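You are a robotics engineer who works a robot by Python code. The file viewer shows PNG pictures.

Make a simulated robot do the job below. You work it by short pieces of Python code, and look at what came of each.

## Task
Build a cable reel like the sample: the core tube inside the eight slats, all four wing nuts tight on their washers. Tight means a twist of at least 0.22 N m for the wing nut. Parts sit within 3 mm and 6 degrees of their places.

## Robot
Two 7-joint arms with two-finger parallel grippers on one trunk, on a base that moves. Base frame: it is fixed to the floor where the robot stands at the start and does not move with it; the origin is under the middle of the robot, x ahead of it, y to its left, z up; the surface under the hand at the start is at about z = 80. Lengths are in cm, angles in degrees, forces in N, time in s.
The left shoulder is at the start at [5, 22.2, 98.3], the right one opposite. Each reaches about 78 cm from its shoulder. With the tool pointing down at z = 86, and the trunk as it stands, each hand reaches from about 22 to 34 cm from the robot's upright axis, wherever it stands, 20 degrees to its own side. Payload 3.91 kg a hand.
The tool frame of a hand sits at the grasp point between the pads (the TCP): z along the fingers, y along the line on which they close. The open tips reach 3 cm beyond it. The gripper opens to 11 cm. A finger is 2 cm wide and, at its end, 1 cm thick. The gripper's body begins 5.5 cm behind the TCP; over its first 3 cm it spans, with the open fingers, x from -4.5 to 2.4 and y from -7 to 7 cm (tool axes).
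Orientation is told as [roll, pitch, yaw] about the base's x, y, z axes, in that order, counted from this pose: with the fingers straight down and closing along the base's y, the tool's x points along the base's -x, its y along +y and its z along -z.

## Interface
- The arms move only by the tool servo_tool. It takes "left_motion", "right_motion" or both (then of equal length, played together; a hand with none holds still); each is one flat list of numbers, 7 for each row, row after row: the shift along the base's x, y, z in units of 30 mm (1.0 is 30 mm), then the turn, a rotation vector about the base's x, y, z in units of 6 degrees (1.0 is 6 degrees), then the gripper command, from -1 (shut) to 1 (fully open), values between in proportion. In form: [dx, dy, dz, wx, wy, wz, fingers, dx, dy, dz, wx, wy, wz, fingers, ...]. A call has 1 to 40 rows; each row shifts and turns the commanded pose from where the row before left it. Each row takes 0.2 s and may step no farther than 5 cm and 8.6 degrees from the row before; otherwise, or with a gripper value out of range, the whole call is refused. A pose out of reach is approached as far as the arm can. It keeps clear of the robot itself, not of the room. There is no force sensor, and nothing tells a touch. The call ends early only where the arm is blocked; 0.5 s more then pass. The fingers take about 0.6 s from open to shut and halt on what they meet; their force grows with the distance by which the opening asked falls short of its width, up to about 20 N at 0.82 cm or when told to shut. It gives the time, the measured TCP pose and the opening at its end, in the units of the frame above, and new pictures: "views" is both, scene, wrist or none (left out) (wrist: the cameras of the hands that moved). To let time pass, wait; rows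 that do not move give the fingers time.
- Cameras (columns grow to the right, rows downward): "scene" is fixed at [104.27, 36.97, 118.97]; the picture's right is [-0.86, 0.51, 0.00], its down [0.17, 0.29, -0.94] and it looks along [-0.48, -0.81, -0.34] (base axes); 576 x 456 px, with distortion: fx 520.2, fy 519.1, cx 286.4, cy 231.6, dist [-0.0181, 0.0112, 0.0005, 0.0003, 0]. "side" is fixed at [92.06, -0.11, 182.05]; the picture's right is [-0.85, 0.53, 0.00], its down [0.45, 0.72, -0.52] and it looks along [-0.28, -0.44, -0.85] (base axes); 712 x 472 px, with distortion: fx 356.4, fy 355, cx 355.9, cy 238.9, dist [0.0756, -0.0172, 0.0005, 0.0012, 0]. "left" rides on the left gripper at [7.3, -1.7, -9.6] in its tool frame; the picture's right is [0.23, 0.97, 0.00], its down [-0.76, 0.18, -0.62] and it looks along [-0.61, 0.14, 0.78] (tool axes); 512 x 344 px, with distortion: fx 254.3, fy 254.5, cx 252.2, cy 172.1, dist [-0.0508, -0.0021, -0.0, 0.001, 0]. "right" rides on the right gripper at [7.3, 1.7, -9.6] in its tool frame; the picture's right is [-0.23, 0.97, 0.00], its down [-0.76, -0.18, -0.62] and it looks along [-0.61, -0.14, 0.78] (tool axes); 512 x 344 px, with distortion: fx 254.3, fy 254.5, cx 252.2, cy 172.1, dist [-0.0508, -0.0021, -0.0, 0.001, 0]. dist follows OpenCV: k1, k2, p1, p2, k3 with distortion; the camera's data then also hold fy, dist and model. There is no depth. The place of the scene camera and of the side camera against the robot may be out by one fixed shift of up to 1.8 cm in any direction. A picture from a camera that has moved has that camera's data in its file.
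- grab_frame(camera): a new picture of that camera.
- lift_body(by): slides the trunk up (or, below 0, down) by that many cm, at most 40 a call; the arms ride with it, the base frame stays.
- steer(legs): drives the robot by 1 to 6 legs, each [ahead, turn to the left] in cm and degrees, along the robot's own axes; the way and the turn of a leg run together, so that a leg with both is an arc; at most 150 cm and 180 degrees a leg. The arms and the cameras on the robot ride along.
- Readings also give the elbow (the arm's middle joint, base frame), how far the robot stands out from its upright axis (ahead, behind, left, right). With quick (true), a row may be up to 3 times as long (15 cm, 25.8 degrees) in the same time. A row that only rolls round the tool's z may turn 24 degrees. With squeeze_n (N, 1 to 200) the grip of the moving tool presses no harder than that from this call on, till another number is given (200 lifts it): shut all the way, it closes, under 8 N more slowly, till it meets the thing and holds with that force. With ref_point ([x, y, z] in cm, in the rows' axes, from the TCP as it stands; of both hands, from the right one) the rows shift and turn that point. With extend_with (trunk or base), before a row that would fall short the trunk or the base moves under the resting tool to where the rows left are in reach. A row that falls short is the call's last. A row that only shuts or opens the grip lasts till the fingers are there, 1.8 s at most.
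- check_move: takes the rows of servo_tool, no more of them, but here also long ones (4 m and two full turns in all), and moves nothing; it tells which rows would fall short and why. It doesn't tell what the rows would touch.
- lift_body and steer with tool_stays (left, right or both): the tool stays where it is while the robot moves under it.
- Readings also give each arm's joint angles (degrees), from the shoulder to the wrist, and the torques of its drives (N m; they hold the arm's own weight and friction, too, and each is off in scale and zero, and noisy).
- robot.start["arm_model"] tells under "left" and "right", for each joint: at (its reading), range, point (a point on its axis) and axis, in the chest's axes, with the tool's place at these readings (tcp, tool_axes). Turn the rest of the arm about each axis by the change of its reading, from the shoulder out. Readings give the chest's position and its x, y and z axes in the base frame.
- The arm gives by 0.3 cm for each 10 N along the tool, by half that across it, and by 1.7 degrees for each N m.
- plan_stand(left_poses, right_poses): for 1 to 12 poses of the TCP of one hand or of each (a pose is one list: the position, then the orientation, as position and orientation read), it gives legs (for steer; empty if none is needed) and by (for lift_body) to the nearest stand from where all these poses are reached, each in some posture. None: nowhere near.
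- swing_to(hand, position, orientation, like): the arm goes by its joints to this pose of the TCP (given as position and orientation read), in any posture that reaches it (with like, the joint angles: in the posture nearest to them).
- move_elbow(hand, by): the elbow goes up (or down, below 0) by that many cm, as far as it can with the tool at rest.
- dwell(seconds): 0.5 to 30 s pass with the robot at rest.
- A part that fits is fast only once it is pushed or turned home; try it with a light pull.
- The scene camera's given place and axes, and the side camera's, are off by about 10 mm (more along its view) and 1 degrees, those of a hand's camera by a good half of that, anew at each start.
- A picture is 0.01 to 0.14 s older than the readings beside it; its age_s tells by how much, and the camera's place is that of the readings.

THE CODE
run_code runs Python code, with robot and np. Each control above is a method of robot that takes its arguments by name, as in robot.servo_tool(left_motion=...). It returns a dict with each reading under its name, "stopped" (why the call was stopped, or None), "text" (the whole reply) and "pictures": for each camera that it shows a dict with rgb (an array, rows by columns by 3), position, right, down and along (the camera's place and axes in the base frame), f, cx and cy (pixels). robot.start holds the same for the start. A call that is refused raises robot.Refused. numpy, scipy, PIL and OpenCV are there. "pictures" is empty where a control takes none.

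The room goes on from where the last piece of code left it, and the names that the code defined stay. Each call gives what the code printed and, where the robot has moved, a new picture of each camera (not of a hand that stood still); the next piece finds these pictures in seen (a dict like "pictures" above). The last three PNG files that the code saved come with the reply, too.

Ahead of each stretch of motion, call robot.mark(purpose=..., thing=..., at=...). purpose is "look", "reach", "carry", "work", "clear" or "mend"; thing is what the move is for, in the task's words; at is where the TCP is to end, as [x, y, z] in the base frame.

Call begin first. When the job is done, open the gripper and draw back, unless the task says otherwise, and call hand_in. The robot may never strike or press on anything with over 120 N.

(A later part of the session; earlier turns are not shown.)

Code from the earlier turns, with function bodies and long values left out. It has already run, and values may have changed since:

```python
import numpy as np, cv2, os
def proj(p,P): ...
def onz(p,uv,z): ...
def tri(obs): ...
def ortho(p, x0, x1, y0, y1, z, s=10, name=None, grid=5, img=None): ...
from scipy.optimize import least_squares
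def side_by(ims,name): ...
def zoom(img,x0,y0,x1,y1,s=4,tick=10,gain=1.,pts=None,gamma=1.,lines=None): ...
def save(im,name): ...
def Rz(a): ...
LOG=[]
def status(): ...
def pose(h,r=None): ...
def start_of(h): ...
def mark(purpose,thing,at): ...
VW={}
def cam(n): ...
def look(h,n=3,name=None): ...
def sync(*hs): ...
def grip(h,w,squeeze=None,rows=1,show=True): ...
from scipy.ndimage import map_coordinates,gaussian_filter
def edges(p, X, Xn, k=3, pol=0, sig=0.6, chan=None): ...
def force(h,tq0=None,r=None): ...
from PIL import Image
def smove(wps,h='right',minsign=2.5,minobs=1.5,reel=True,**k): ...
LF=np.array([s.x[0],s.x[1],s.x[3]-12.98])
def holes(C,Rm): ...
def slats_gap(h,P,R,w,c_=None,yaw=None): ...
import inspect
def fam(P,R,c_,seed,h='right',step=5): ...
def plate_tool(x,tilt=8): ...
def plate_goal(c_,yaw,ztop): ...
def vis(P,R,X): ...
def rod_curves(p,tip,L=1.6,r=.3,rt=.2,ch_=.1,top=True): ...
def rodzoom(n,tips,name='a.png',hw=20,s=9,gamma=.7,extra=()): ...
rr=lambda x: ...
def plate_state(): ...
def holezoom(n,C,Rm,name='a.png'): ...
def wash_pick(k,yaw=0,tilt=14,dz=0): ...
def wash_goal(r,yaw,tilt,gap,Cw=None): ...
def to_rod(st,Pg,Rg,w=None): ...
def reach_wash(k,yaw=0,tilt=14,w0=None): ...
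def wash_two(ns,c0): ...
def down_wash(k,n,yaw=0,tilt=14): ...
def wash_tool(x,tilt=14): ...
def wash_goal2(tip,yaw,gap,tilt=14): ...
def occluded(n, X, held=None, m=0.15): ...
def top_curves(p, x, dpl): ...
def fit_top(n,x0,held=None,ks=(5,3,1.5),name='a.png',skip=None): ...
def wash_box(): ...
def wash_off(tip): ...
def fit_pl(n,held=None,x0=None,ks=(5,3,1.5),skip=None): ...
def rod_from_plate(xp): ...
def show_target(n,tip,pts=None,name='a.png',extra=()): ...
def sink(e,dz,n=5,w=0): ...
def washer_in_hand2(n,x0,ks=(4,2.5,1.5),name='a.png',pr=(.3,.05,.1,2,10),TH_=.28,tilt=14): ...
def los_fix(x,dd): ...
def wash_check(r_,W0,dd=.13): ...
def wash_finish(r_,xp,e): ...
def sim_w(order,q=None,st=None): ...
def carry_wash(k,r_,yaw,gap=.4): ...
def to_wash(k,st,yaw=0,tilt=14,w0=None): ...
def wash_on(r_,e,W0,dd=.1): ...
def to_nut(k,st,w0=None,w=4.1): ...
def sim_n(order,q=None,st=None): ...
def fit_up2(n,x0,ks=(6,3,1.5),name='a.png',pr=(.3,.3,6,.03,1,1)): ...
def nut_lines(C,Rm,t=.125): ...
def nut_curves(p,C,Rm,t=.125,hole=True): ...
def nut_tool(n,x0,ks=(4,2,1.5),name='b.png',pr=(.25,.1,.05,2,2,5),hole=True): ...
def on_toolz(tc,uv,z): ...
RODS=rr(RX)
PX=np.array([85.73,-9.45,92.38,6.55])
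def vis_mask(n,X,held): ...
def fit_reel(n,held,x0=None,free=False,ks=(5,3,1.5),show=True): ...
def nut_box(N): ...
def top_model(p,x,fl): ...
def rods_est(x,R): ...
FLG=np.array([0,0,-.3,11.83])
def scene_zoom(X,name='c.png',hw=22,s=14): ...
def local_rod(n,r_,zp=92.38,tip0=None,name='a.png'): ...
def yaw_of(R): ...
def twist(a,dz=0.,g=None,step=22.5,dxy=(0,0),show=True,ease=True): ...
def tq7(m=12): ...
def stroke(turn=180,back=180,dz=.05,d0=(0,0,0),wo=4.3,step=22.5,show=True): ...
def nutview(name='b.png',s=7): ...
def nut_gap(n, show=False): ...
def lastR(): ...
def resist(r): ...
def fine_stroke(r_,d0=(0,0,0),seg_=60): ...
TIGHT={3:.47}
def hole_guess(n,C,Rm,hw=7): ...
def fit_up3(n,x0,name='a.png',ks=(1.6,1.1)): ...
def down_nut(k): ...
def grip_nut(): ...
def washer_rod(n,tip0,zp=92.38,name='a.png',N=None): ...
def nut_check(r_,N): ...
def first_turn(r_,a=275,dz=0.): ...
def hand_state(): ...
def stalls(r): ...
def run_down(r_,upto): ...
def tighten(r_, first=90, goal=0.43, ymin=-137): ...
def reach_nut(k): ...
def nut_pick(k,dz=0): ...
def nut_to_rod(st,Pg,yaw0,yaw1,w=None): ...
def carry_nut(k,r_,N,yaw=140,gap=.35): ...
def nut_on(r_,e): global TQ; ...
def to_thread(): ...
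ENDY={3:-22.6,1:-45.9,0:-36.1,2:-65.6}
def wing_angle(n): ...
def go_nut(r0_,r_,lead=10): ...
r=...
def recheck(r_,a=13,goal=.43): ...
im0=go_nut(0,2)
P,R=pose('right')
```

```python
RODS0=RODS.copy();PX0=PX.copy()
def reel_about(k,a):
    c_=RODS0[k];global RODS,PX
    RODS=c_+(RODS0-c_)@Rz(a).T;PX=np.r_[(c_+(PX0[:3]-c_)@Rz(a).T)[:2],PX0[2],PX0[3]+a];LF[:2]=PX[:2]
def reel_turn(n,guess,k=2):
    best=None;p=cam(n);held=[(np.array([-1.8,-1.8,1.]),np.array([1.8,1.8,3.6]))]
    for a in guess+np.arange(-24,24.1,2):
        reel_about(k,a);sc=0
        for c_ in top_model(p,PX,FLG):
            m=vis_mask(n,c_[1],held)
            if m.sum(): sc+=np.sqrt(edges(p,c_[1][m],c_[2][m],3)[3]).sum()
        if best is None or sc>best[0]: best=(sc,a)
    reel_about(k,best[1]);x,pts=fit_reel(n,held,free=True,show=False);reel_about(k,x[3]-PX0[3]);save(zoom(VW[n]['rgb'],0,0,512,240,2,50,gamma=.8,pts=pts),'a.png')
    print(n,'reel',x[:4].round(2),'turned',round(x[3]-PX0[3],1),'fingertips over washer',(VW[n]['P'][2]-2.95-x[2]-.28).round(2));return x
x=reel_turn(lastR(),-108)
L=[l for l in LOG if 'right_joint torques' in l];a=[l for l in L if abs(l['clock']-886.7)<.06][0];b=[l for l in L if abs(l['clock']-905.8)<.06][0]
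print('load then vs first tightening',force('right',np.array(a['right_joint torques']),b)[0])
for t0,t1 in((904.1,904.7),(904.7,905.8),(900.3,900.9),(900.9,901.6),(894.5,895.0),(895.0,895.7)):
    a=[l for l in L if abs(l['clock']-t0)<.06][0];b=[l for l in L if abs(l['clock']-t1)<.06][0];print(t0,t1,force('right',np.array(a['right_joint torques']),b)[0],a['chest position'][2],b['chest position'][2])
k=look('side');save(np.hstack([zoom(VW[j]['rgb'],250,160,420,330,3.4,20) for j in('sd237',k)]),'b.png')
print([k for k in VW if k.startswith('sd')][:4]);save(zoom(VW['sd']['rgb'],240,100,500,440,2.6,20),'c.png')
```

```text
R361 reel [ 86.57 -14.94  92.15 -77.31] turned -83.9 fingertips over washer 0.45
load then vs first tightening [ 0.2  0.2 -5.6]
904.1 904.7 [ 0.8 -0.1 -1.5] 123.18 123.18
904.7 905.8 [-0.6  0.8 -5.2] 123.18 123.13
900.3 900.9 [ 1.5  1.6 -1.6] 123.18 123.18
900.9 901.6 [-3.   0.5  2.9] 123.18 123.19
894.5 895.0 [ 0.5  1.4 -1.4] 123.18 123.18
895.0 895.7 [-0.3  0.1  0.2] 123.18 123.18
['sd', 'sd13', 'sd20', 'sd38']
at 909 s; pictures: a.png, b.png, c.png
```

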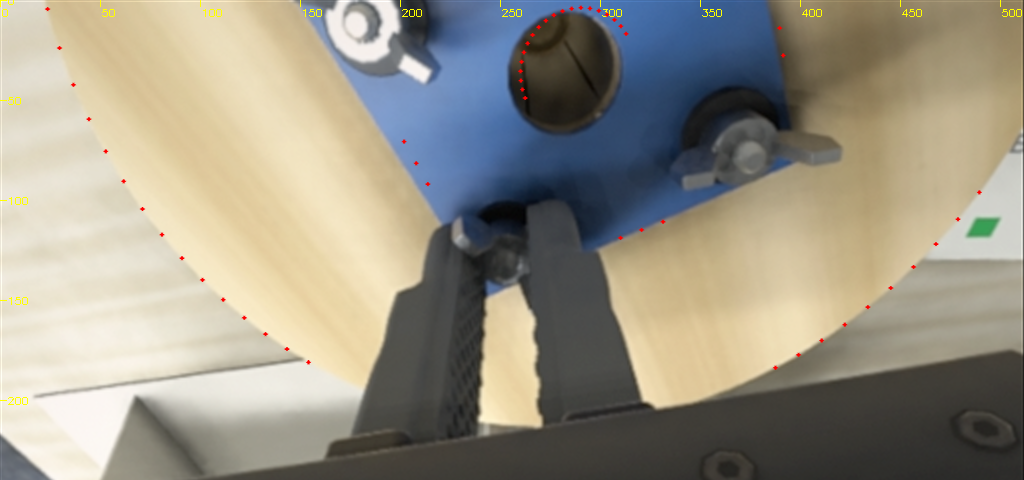

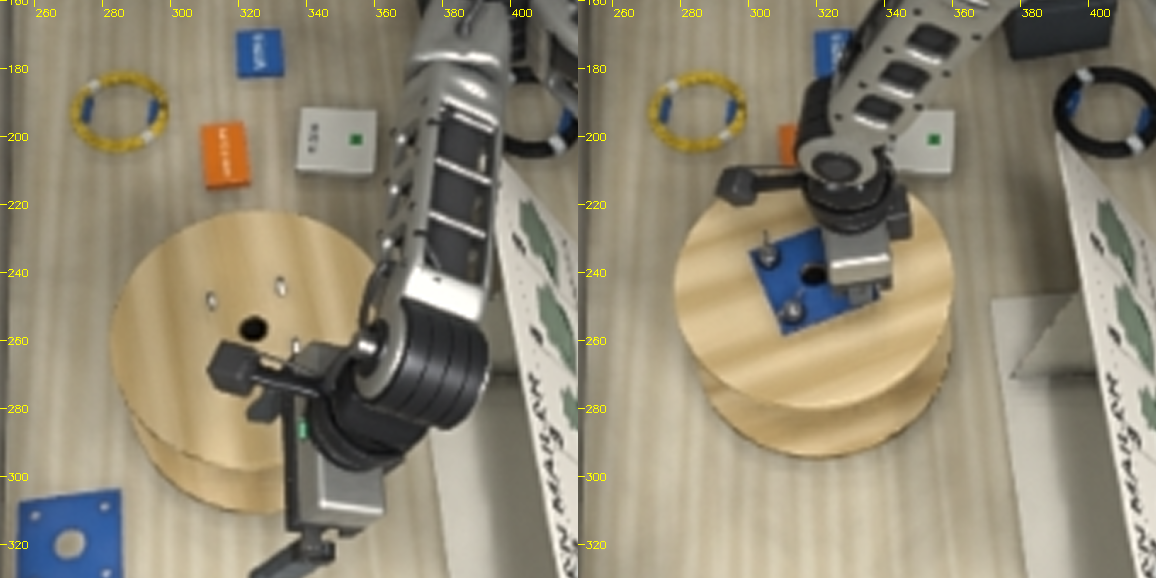

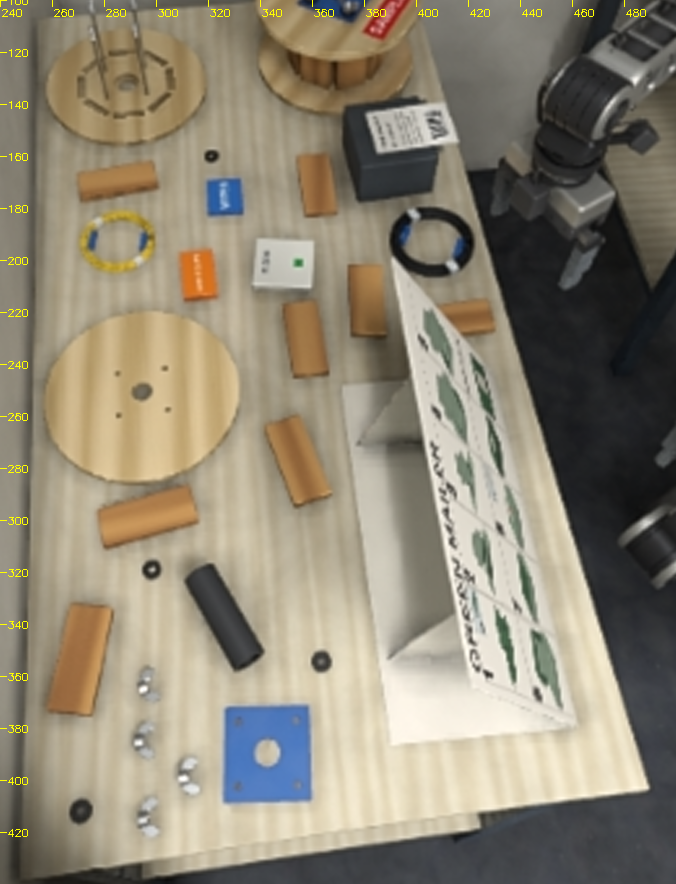

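```python
x=reel_turn(lastR(),-78);x0_=x.copy()
mark('work','wing nut',pose('right')[0])
sink(np.zeros(2),.36,n=2)
r=twist(5);TIGHT[2]=r['right_joint torques'][6]
n=look('right');x=reel_turn(n,x0_[3]-PX0[3]);print('reel moved',(x[3]-x0_[3]).round(1))
```

```text
R361 reel [ 86.58 -14.65  92.31 -73.5 ] turned -80.1 fingertips over washer 0.28
  r at [ 82.97 -12.62  95.85] err [0.06 0.13 0.19] [ 0.1 -0.2  0.5] w 1.37 q [22.6, 131.1, -108.3, 102.5, 161.3, -26.5, 165.1] el [ 69.1  -9.  139.2]
  t 909.4 rows 2 chest z 123.34
 F [1.3 0.2 6. ]
 yaw 177.9 P [ 82.95 -12.61  95.86] err [0.05 0.14 0.19] rot err [ 0.2  0.3 -1.5] w 1.44 tq [-4.16, 10.93, -0.68, -0.01, 0.72, -0.27, 0.68] q [22, 131, -108, 103, 163, -26, 168] t 909.9
R363 reel [ 86.57 -14.67  92.33 -73.47] turned -80.0 fingertips over washer 0.3
reel moved 0.0
at 910 s; pictures: scene, right, side, a.png
```

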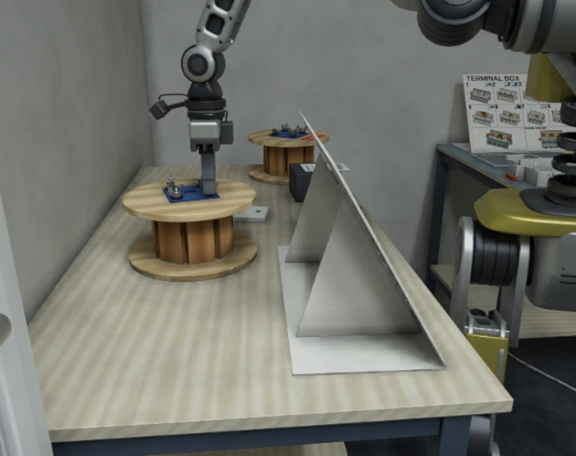

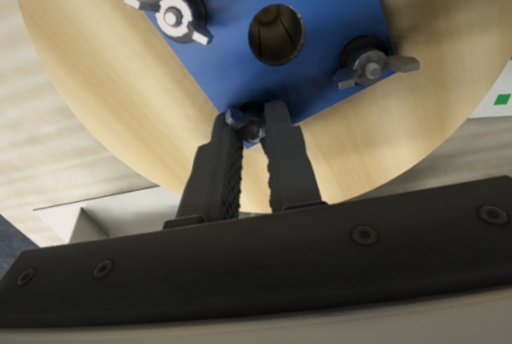

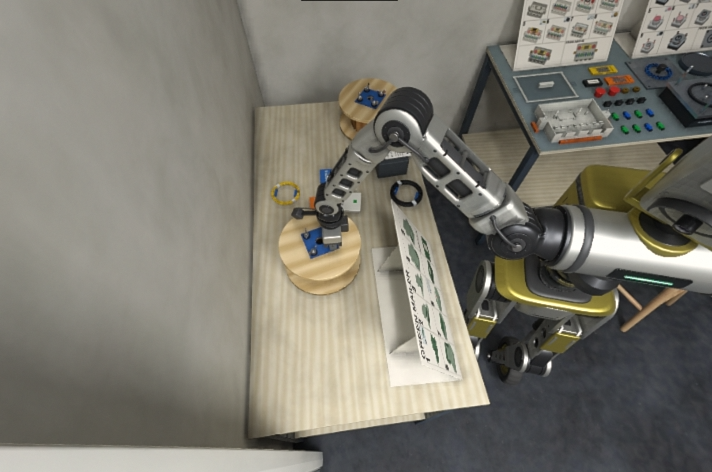

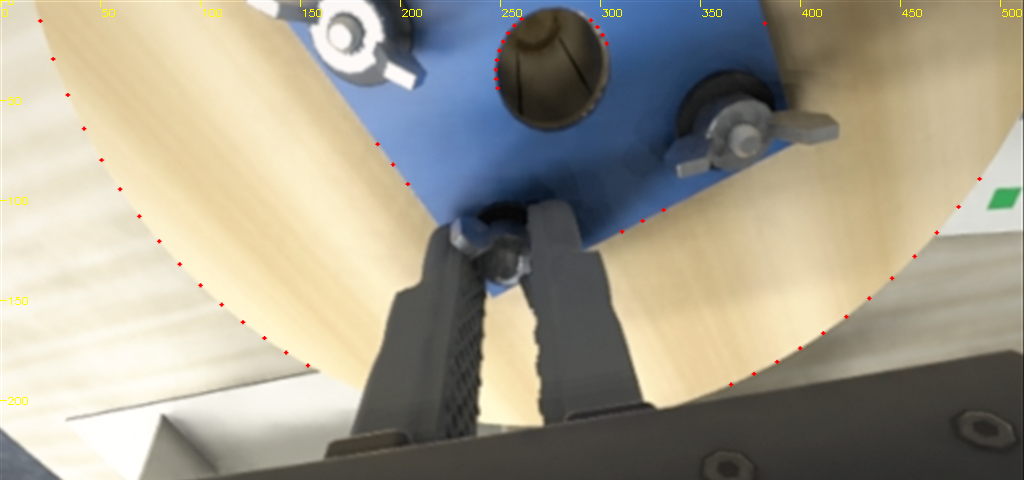

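```python
Pc,Rc=start_of('right');mark('clear','wing nut',Pc+[2,6,9]);grip('right',3.0);sync('right');Pc,Rc=start_of('right')
smove([(Pc+[0,0,3.2],Rc,3.,.5),(Pc+[1,3,7],Rc@Rz(-35),3.),(Pc+[3,9,9],Rc@Rz(-80),3.)],reel=False,w=8.3)
n=look('right');k=look('scene',4);k2=look('side',4);p=cam(k)
u_,v_=proj(p,np.r_[PX[:2],87][None])[0];a=zoom(p['rgb'],u_-75,v_-62,u_+75,v_+58,6.5,10,gamma=.8);save(a,'a.png')
u_,v_=proj(p,np.array([[63.2,-74.5,87]]))[0];b=zoom(p['rgb'],u_-48,v_-40,u_+48,v_+37,10,10,gamma=.8);save(b,'b.png')
save(zoom(VW[n]['rgb'],0,0,512,260,2.3,50),'c.png');print(TIGHT);status()
```

```text
grip right 3.01 t 911.3 err [-0.01  0.13 -0.05]
 guard 14 rows; arm-sign 11.0 err 0.02 {'sign': 11.7, 'wall': 14.9} zmin 93.1 q [26, 141, -85, 106, 137, -45, 123] sw 61 q6min 26.0
  r at [ 85.98  -3.53 104.54] err [ 0.09  0.09 -0.08] [-0.3 -0.2  0.3] w 3.01 q [25.9, 140.6, -85.0, 106.4, 136.3, -44.7, 123.8] el [ 64.9  -9.5 142.7]
  t 914.5 rows 14 chest z 123.32
{3: 0.47, 1: 0.46, 0: 0.47, 2: 0.68}
t 914.5 base [25.65  7.65 72.45] chest z 123.32 [-47.4, 0.8] out [43.4, 29.3, 54.4, 66.3]
  l [  0.03  58.14 112.84] z [ 0.666  0.746 -0.002] y [0.001 0.001 1.   ] w 5.0 q [-52.2, 57.0, 47.0, 119.8, -26.0, 20.0, 4.4] el [-21.6  16.6 113. ] fk- [ 0.15 -0.    0.15]
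  r [ 85.9   -3.53 104.43] z [ 0.008 -0.004 -1.   ] y [ 0.973 -0.231  0.009] w 3.01 q [25.9, 140.6, -85.0, 106.4, 136.3, -44.7, 123.8] el [ 64.9  -9.5 142.7] fk- [ 0.16 -0.06  0.24]
at 915 s; pictures: scene, right, side, a.png, b.png, c.png
```

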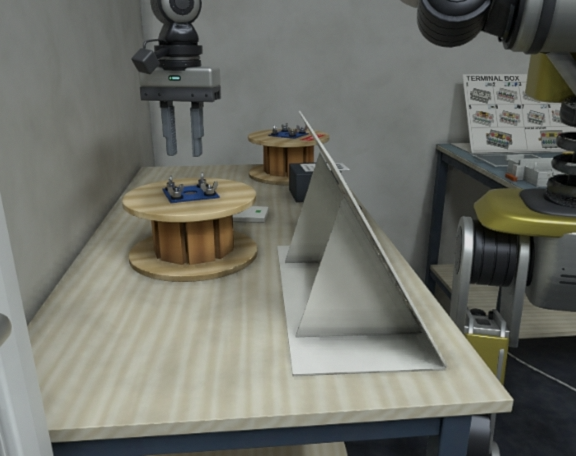

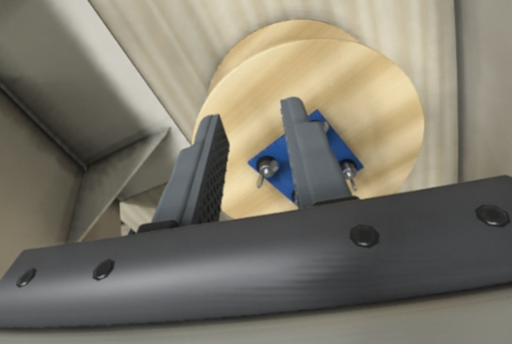

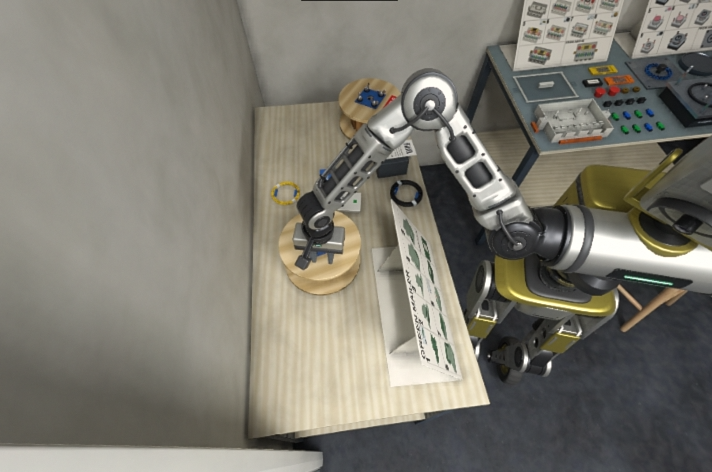

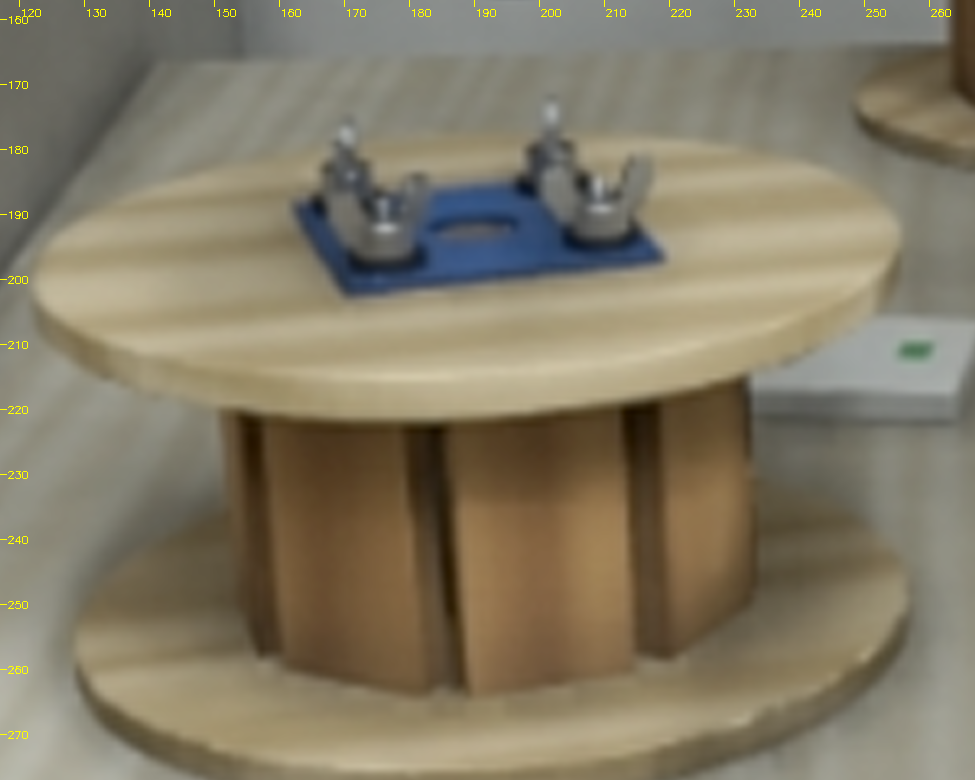

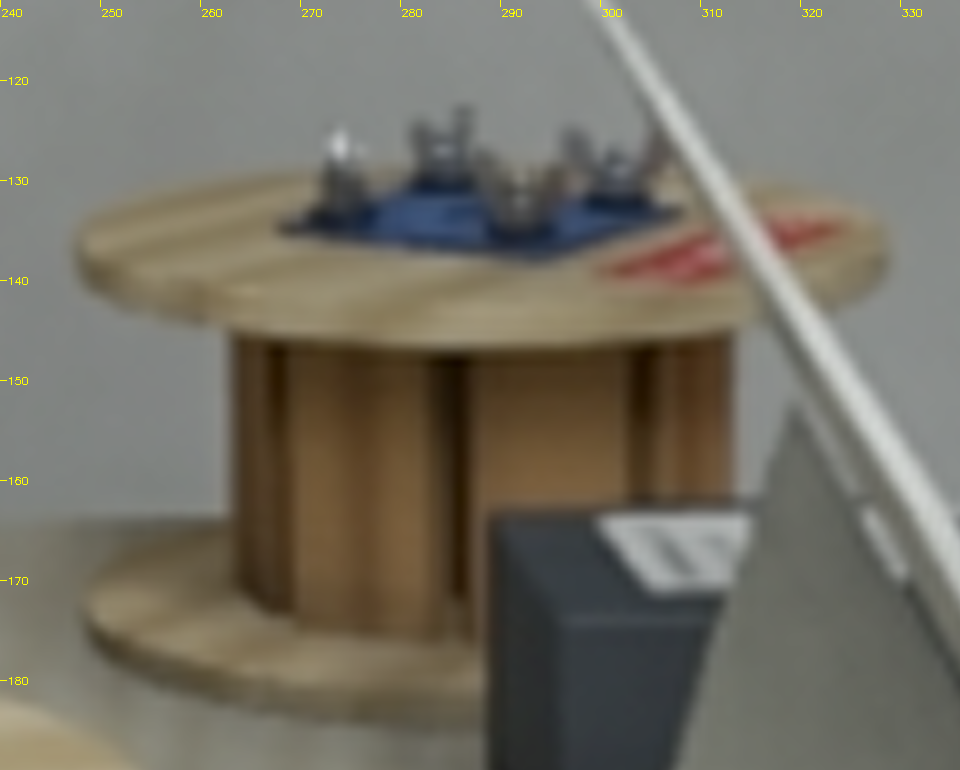

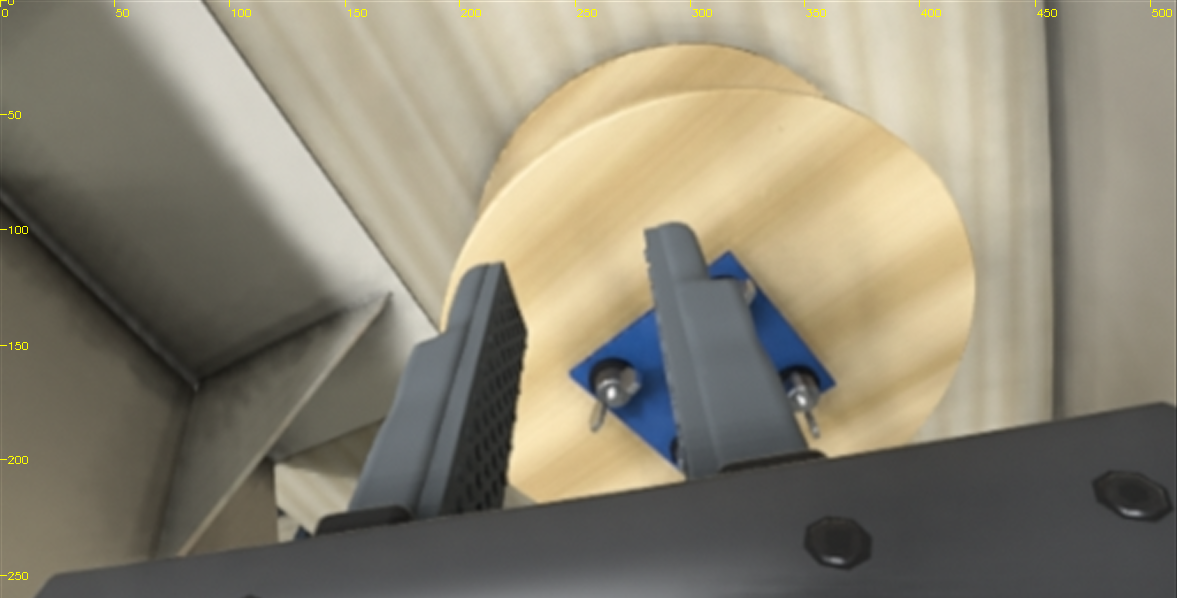

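```python
for k in('R2','R21','L202'): print(k,cam(k)['position'].round(1) if hasattr(cam(k)['position'],'round') else cam(k)['position'],VW[k]['stand'])
side_by([zoom(VW[k]['rgb'],0,0,512,260,1.3,50,gamma=.7) for k in('R2','R21')],'a.png')
ims=[]
for k in('R2','R21','L202'):
    p=cam(k);img=(np.clip(p['rgb']/255.,0,1)**.6*255).astype(np.uint8);ims.append(ortho(p,40,110,-85,5,28.9,s=6,img=img,grid=10))
side_by(ims,'b.png');save(zoom(VW['L202']['rgb'],0,0,512,344,2,50,gamma=.6),'c.png')
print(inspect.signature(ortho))
```

```text
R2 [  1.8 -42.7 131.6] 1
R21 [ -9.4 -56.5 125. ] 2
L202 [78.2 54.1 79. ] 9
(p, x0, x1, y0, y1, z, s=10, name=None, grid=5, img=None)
at 915 s; pictures: a.png, b.png, c.png
```

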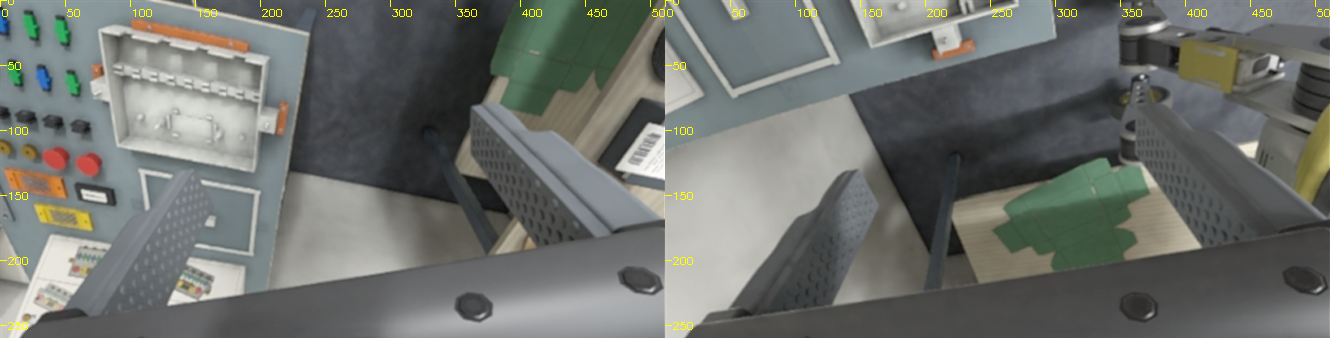

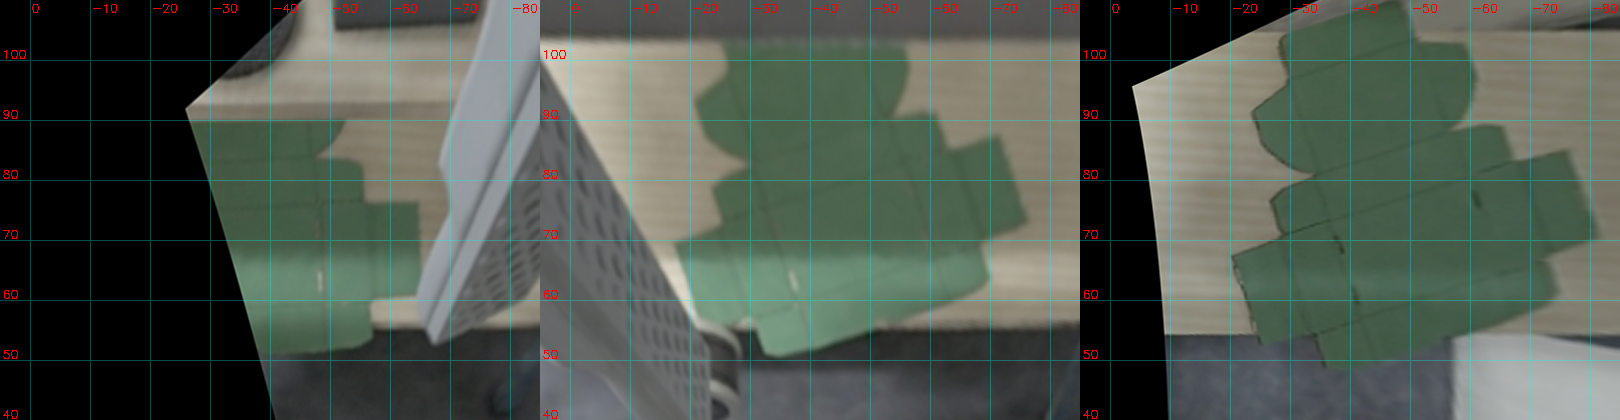

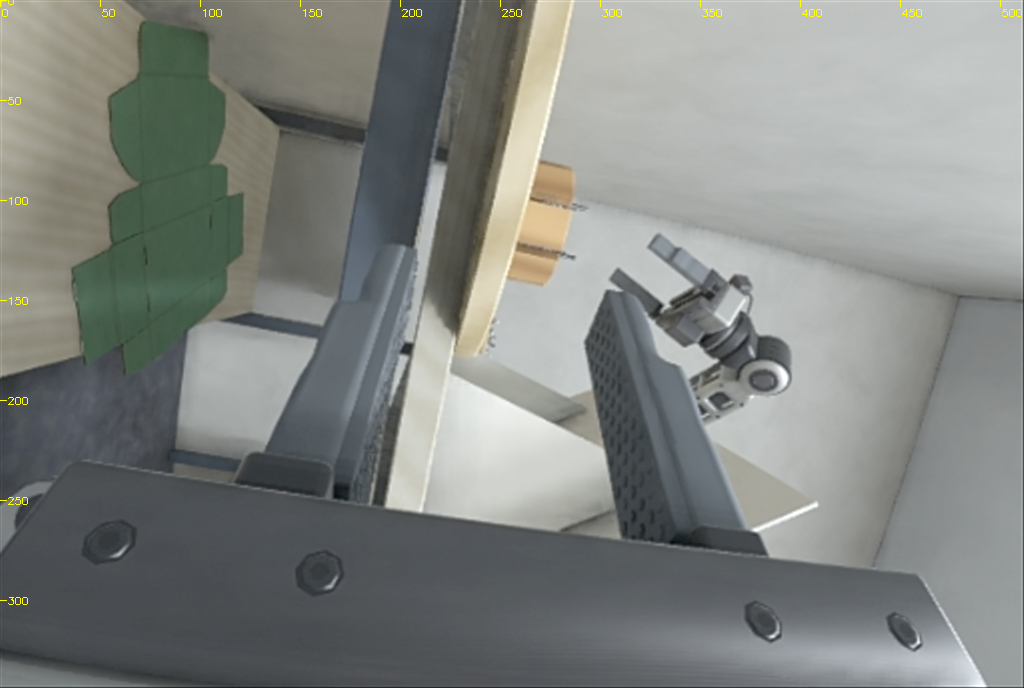

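```python
k=look('side',4)
side_by([zoom(VW[j]['rgb'],440,20,712,420,2.2,20,gamma=.7) for j in('sd',k)],'a.png')
ims=[]
for z in(0,45,76):
    p=cam(k);img=(np.clip(p['rgb']/255.,0,1)**.6*255).astype(np.uint8);ims.append(ortho(p,-80,70,-90,60,z,s=3.2,img=img,grid=20))
side_by(ims,'b.png')
side_by([zoom(VW['R21']['rgb'],230,105,390,215,5,10,gamma=.7),zoom(VW['L202']['rgb'],20,0,140,200,3.5,10,gamma=.6)],'c.png')
```

```text
at 915 s; pictures: a.png, b.png, c.png
```

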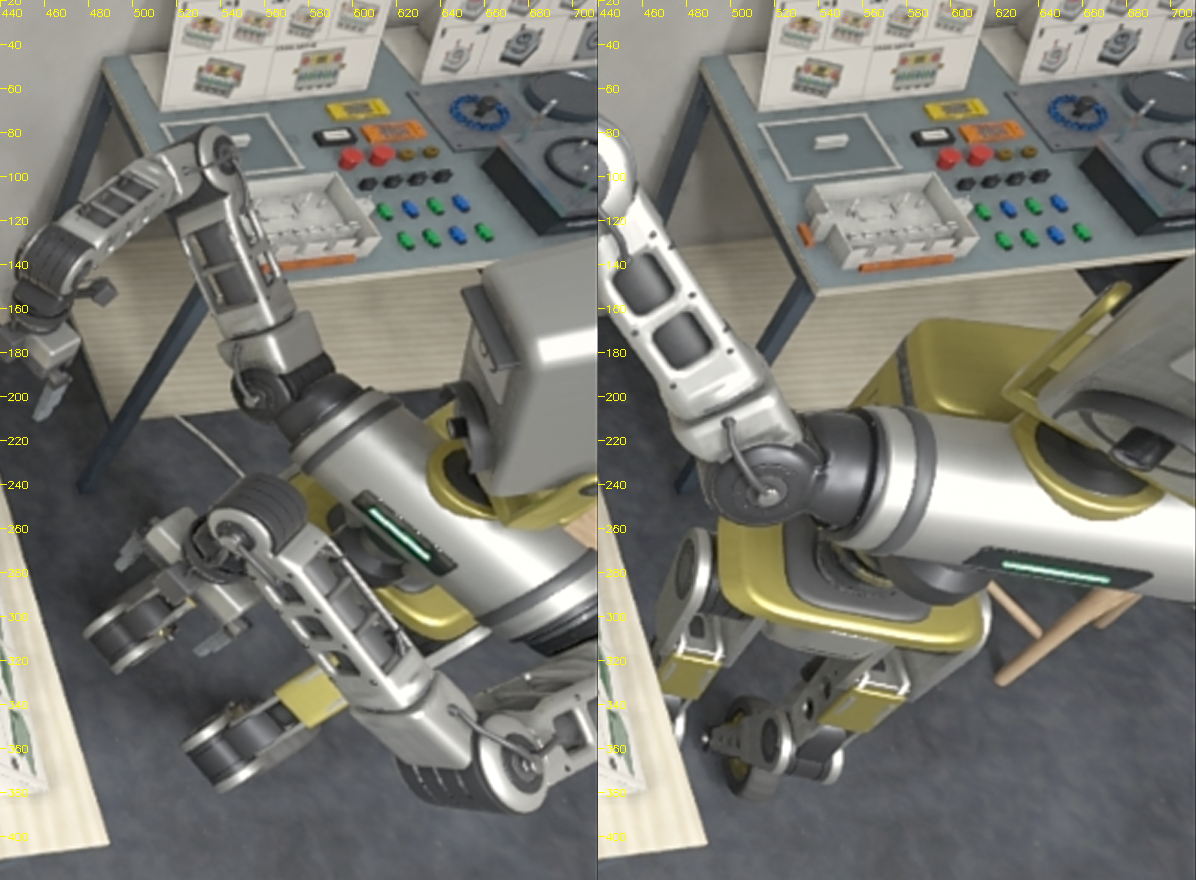

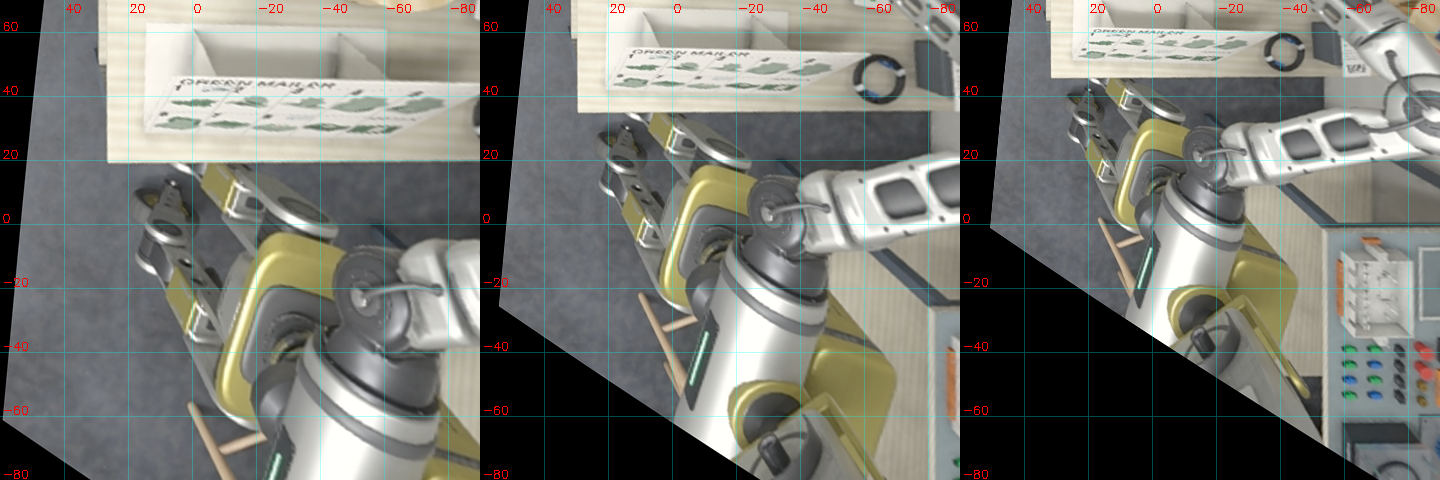

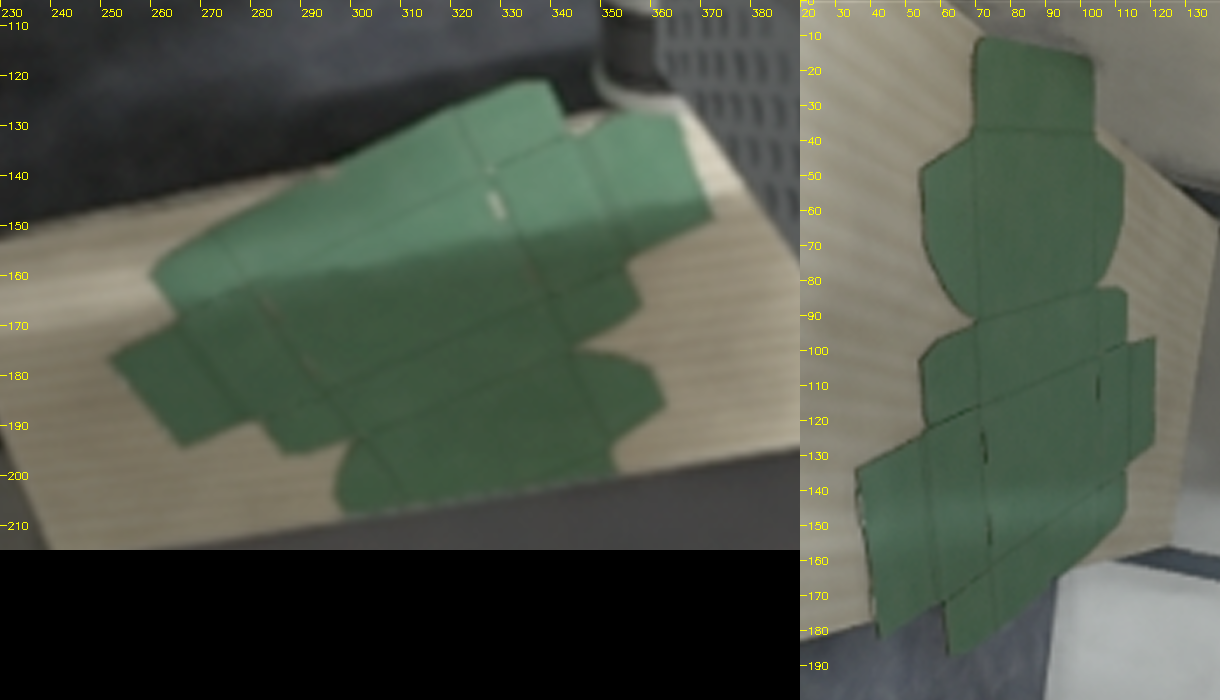

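```python
F21={'A':(372.3,148),'B':(365.3,128),'C':(338.7,121.3),'D':(266.8,194.3),'E':(251.5,176.5),'F':(363,186)}
F202={'A':(35.7,134),'B':(42,182),'C':(62.5,187),'D':(121.3,96.3),'E':(121,126.5),'F':(54,48.5)}
for k in F21:
    X,res=tri([(cam('R21'),F21[k]),(cam('L202'),F202[k])]);print(k,X.round(1),res)
ZB=30.0
ims=[]
for k in('R2','R21'):
    p=cam(k);img=(np.clip(p['rgb']/255.,0,1)**.6*255).astype(np.uint8);ims.append(ortho(p,42,95,-100,-10,ZB,s=7,img=img,grid=10))
side_by(ims,'a.png')
sds=[k for k in VW if k.startswith('sd')];print(sds)
save(np.vstack([np.hstack([zoom(VW[j]['rgb'],540,180,712,380,1.6,0,gamma=.7) for j in sds[i:i+5]]) for i in(0,5,10)]),'b.png')
print([(l['clock'],l['chest position'][2],l['stands out']) for l in LOG if 'stands out' in l][:6])
```

```text
A [ 67.7 -18.1  30.4] [array([ 0. , -0.1]), array([ 0.1, -0.1])]
B [ 54.6 -21.9  31.4] [array([ 0.8, -1.9]), array([ 2.3, -2.3])]
C [ 49.9 -33.   30.6] [array([ 0.1, -0.4]), array([ 0.4, -0.4])]
D [ 84.9 -70.8  31. ] [array([ 0. , -0.4]), array([ 0.4, -0.2])]
E [ 70.9 -75.7  31. ] [array([ 0. , -0.3]), array([ 0.3, -0.2])]
F [ 91.2 -21.3  30.5] [array([ 0.1, -0.4]), array([ 0.8, -0.4])]
['sd', 'sd13', 'sd20', 'sd38', 'sd104', 'sd108', 'sd119', 'sd124', 'sd133', 'sd144', 'sd176', 'sd178', 'sd181', 'sd184', 'sd195', 'sd199', 'sd203', 'sd206', 'sd208', 'sd211', 'sd215', 'sd218', 'sd237', 'sd362', 'sd366', 'sd367']
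[(3.1, 119.26, [44.1, 29.3, 29.3, 53.1]), (8.2, 119.27, [44.1, 29.3, 29.3, 53.1]), (11.5, 119.4, [57.6, 29.3, 47.0, 53.1]), (15.5, 119.49, [40.9, 29.3, 73.7, 53.1]), (16.7, 119.71, [40.9, 29.3, 73.7, 53.2]), (18.3, 119.7, [39.4, 29.3, 77.5, 53.2])]
at 915 s; pictures: a.png, b.png
```

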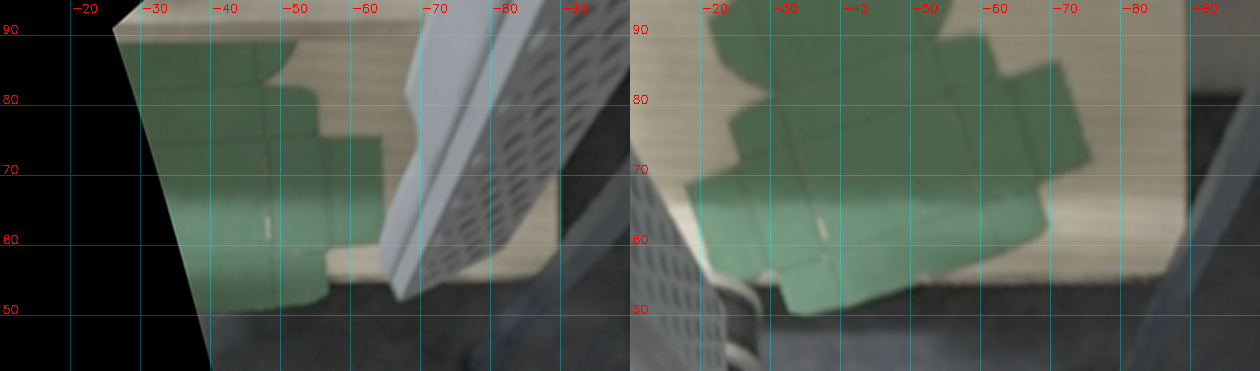

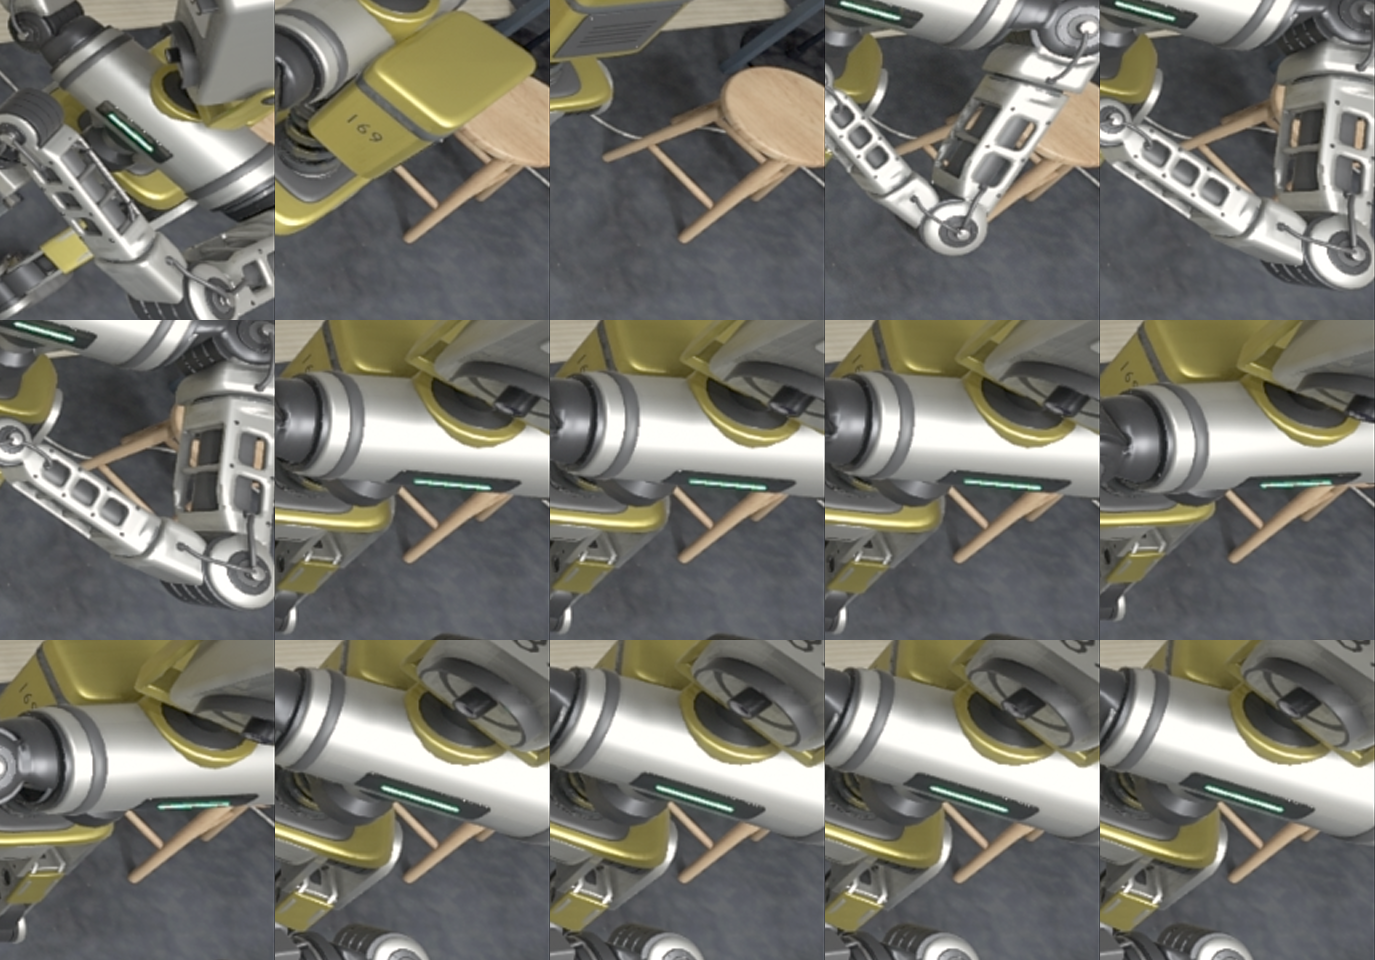

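```python
p=cam('sd20');print('feet',onz(p,[(574,279),(623,330)],0).round(1))
for z in(45,55,65): print(z,onz(p,[(688,254),(647,245),(690,285),(672,222)],z).round(1).tolist())
save(zoom(VW['sd20']['rgb'],500,150,712,380,4,20,gamma=.6),'b.png')
ZB=30.5
def bl_ortho(k,s=8,box=(42,112,-90,0),z=None):
    p=cam(k);img=(np.clip(p['rgb']/255.,0,1)**.6*255).astype(np.uint8);return ortho(p,*box,z or ZB,s=s,img=img,grid=0)
def green(im): im=im.astype(float);return (im[...,1]-.5*(im[...,0]+im[...,2]))/(im[...,1]+1)
o2,o21=bl_ortho('R2'),bl_ortho('R21');g2,g21=[gaussian_filter(green(o),2) for o in(o2,o21)]
U,V=np.meshgrid(np.arange(112,42,-1/8),np.arange(0,-90,-1/8),indexing='ij')
m2=(U>47)&(U<88)&(V>-65.3)&(V<-41)&~((U<63)&(V<-62))
Pts=np.c_[U[m2],V[m2]][::7];val=np.clip(g2[m2][::7],.03,.13)
C0=np.array([66.5,-36.7])
def warp(x,X): return (X-C0)@Rz(x[2])[:2,:2].T+C0+x[:2]
def res(x):
    Y=warp(x,Pts);return np.clip(map_coordinates(g21,[(112-Y[:,0])*8,(0-Y[:,1])*8],order=1),.03,.13)-val
s=least_squares(res,[3.4,-9.5,15.5],diff_step=1e-2);print(s.x.round(2),np.abs(s.fun).mean().round(4));MV=s.x
inv=lambda Y:(Y-C0-MV[:2])@Rz(MV[2])[:2,:2]+C0
for k in F21:
    Y=onz(cam('R21'),[F21[k]],ZB)[0][:2];print(k,'now',Y.round(1),'before',inv(Y).round(1))
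Y=warp(MV,np.c_[U.ravel(),V.ravel()]);back=np.stack([map_coordinates(o21[...,c_].astype(float),[(112-Y[:,0])*8,(0-Y[:,1])*8],order=1).reshape(U.shape) for c_ in range(3)],-1).astype(np.uint8)
side_by([o2,(back*.5+o2*.5).astype(np.uint8)],'a.png')
```

```text
feet [[-45.4 -28.5   0. ]
 [-56.5   0.7   0. ]]
45 [[-63.7, -17.6, 45.0], [-50.1, -23.6, 45.0], [-56.4, -4.4, 45.0], [-66.4, -33.4, 45.0]]
55 [[-53.1, -13.5, 55.0], [-40.4, -19.1, 55.0], [-46.2, -1.3, 55.0], [-55.5, -28.2, 55.0]]
65 [[-42.4, -9.4, 65.0], [-30.7, -14.5, 65.0], [-36.1, 1.9, 65.0], [-44.6, -22.9, 65.0]]
[  4.35 -10.01  13.95] 0.0031
A now [ 67.7 -18.2] before [70.3 -8.2]
B now [ 56.1 -21.8] before [58.2 -9. ]
C now [ 50.2 -33. ] before [ 49.7 -18.4]
D now [ 85.7 -70.9] before [ 75.  -63.8]
E now [ 71.6 -75.9] before [ 60.2 -65.2]
F now [ 91.5 -21.3] before [ 92.7 -17. ]
at 915 s; pictures: b.png, a.png
```

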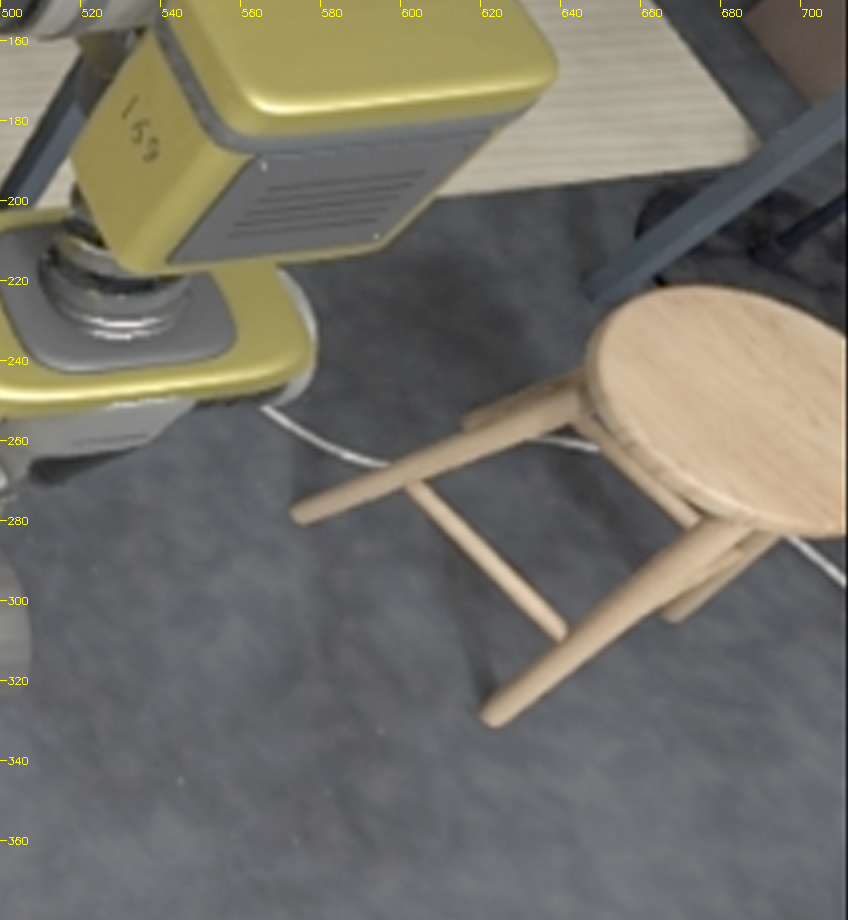

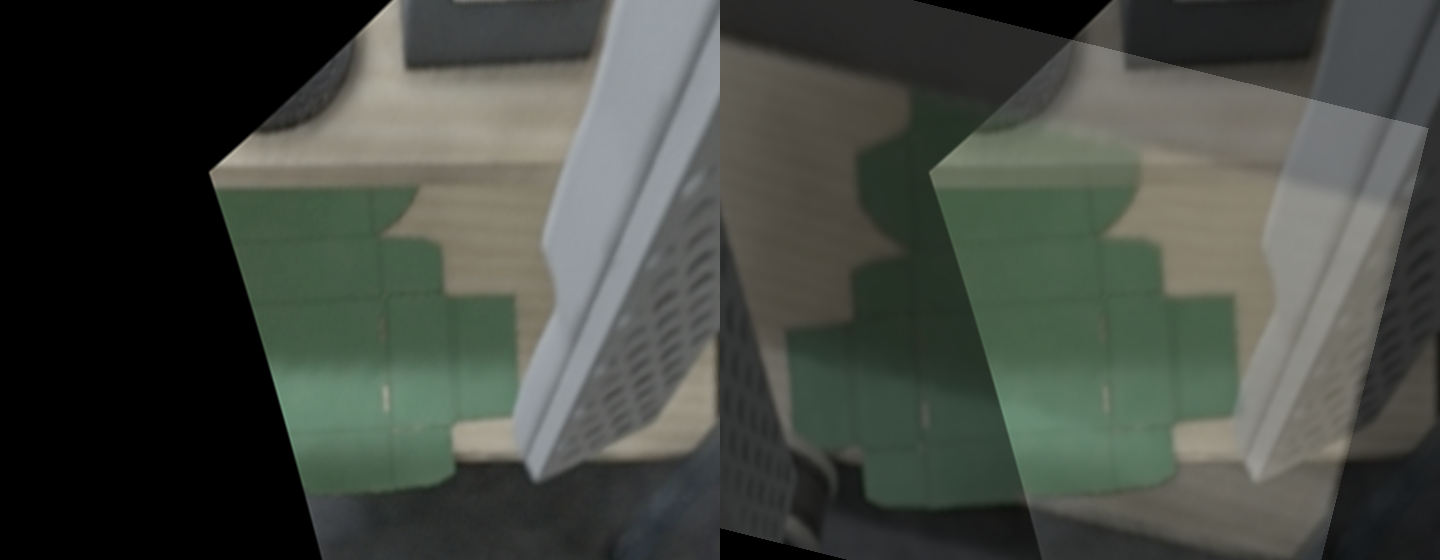

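```python
import inspect
status()
```

```text
t 914.5 base [25.65  7.65 72.45] chest z 123.32 [-47.4, 0.8] out [43.4, 29.3, 54.4, 66.3]
  l [  0.03  58.14 112.84] z [ 0.666  0.746 -0.002] y [0.001 0.001 1.   ] w 5.0 q [-52.2, 57.0, 47.0, 119.8, -26.0, 20.0, 4.4] el [-21.6  16.6 113. ] fk- [ 0.15 -0.    0.15]
  r [ 85.9   -3.53 104.43] z [ 0.008 -0.004 -1.   ] y [ 0.973 -0.231  0.009] w 3.01 q [25.9, 140.6, -85.0, 106.4, 136.3, -44.7, 123.8] el [ 64.9  -9.5 142.7] fk- [ 0.16 -0.06  0.24]
at 915 s; pictures: none, as the robot has not moved
```

```python
a=look('scene',1);b=look('side',1);print(a,b)
def g_(k): return (np.clip(cam(k)['rgb']/255.,0,1)**.7*255).astype(np.uint8)
im=np.hstack([cv2.resize(g_('R2'),None,fx=1.6,fy=1.6,interpolation=cv2.INTER_CUBIC),cv2.resize(g_('R21'),None,fx=1.6,fy=1.6,interpolation=cv2.INTER_CUBIC)])
Image.fromarray(im).save('a.png')
Image.fromarray(cv2.resize(g_(b),None,fx=2,fy=2,interpolation=cv2.INTER_CUBIC)).save('b.png')
Image.fromarray(cv2.resize(g_(a),None,fx=2,fy=2,interpolation=cv2.INTER_CUBIC)).save('c.png')
for k in ['R2','R21','L202']:
    p=cam(k);print(k,{kk:np.round(v,2) for kk,v in p.items() if kk in('position','along','right','down')})
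```

```text
sc368 sd369
R2 {'position': array([  1.79, -42.73, 131.65]), 'right': array([ 0.98,  0.22, -0.01]), 'down': array([ 0.18, -0.76,  0.63]), 'along': array([ 0.13, -0.61, -0.78])}
R21 {'position': array([ -9.44, -56.49, 124.97]), 'right': array([0.23, 0.97, 0.  ]), 'down': array([ 0.74, -0.18,  0.65]), 'along': array([ 0.63, -0.15, -0.76])}
L202 {'position': array([78.16, 54.09, 78.96]), 'right': array([0.21, 0.12, 0.97]), 'down': array([-0.97,  0.16,  0.19]), 'along': array([-0.13, -0.98,  0.15])}
at 915 s; pictures: a.png, b.png, c.png
```

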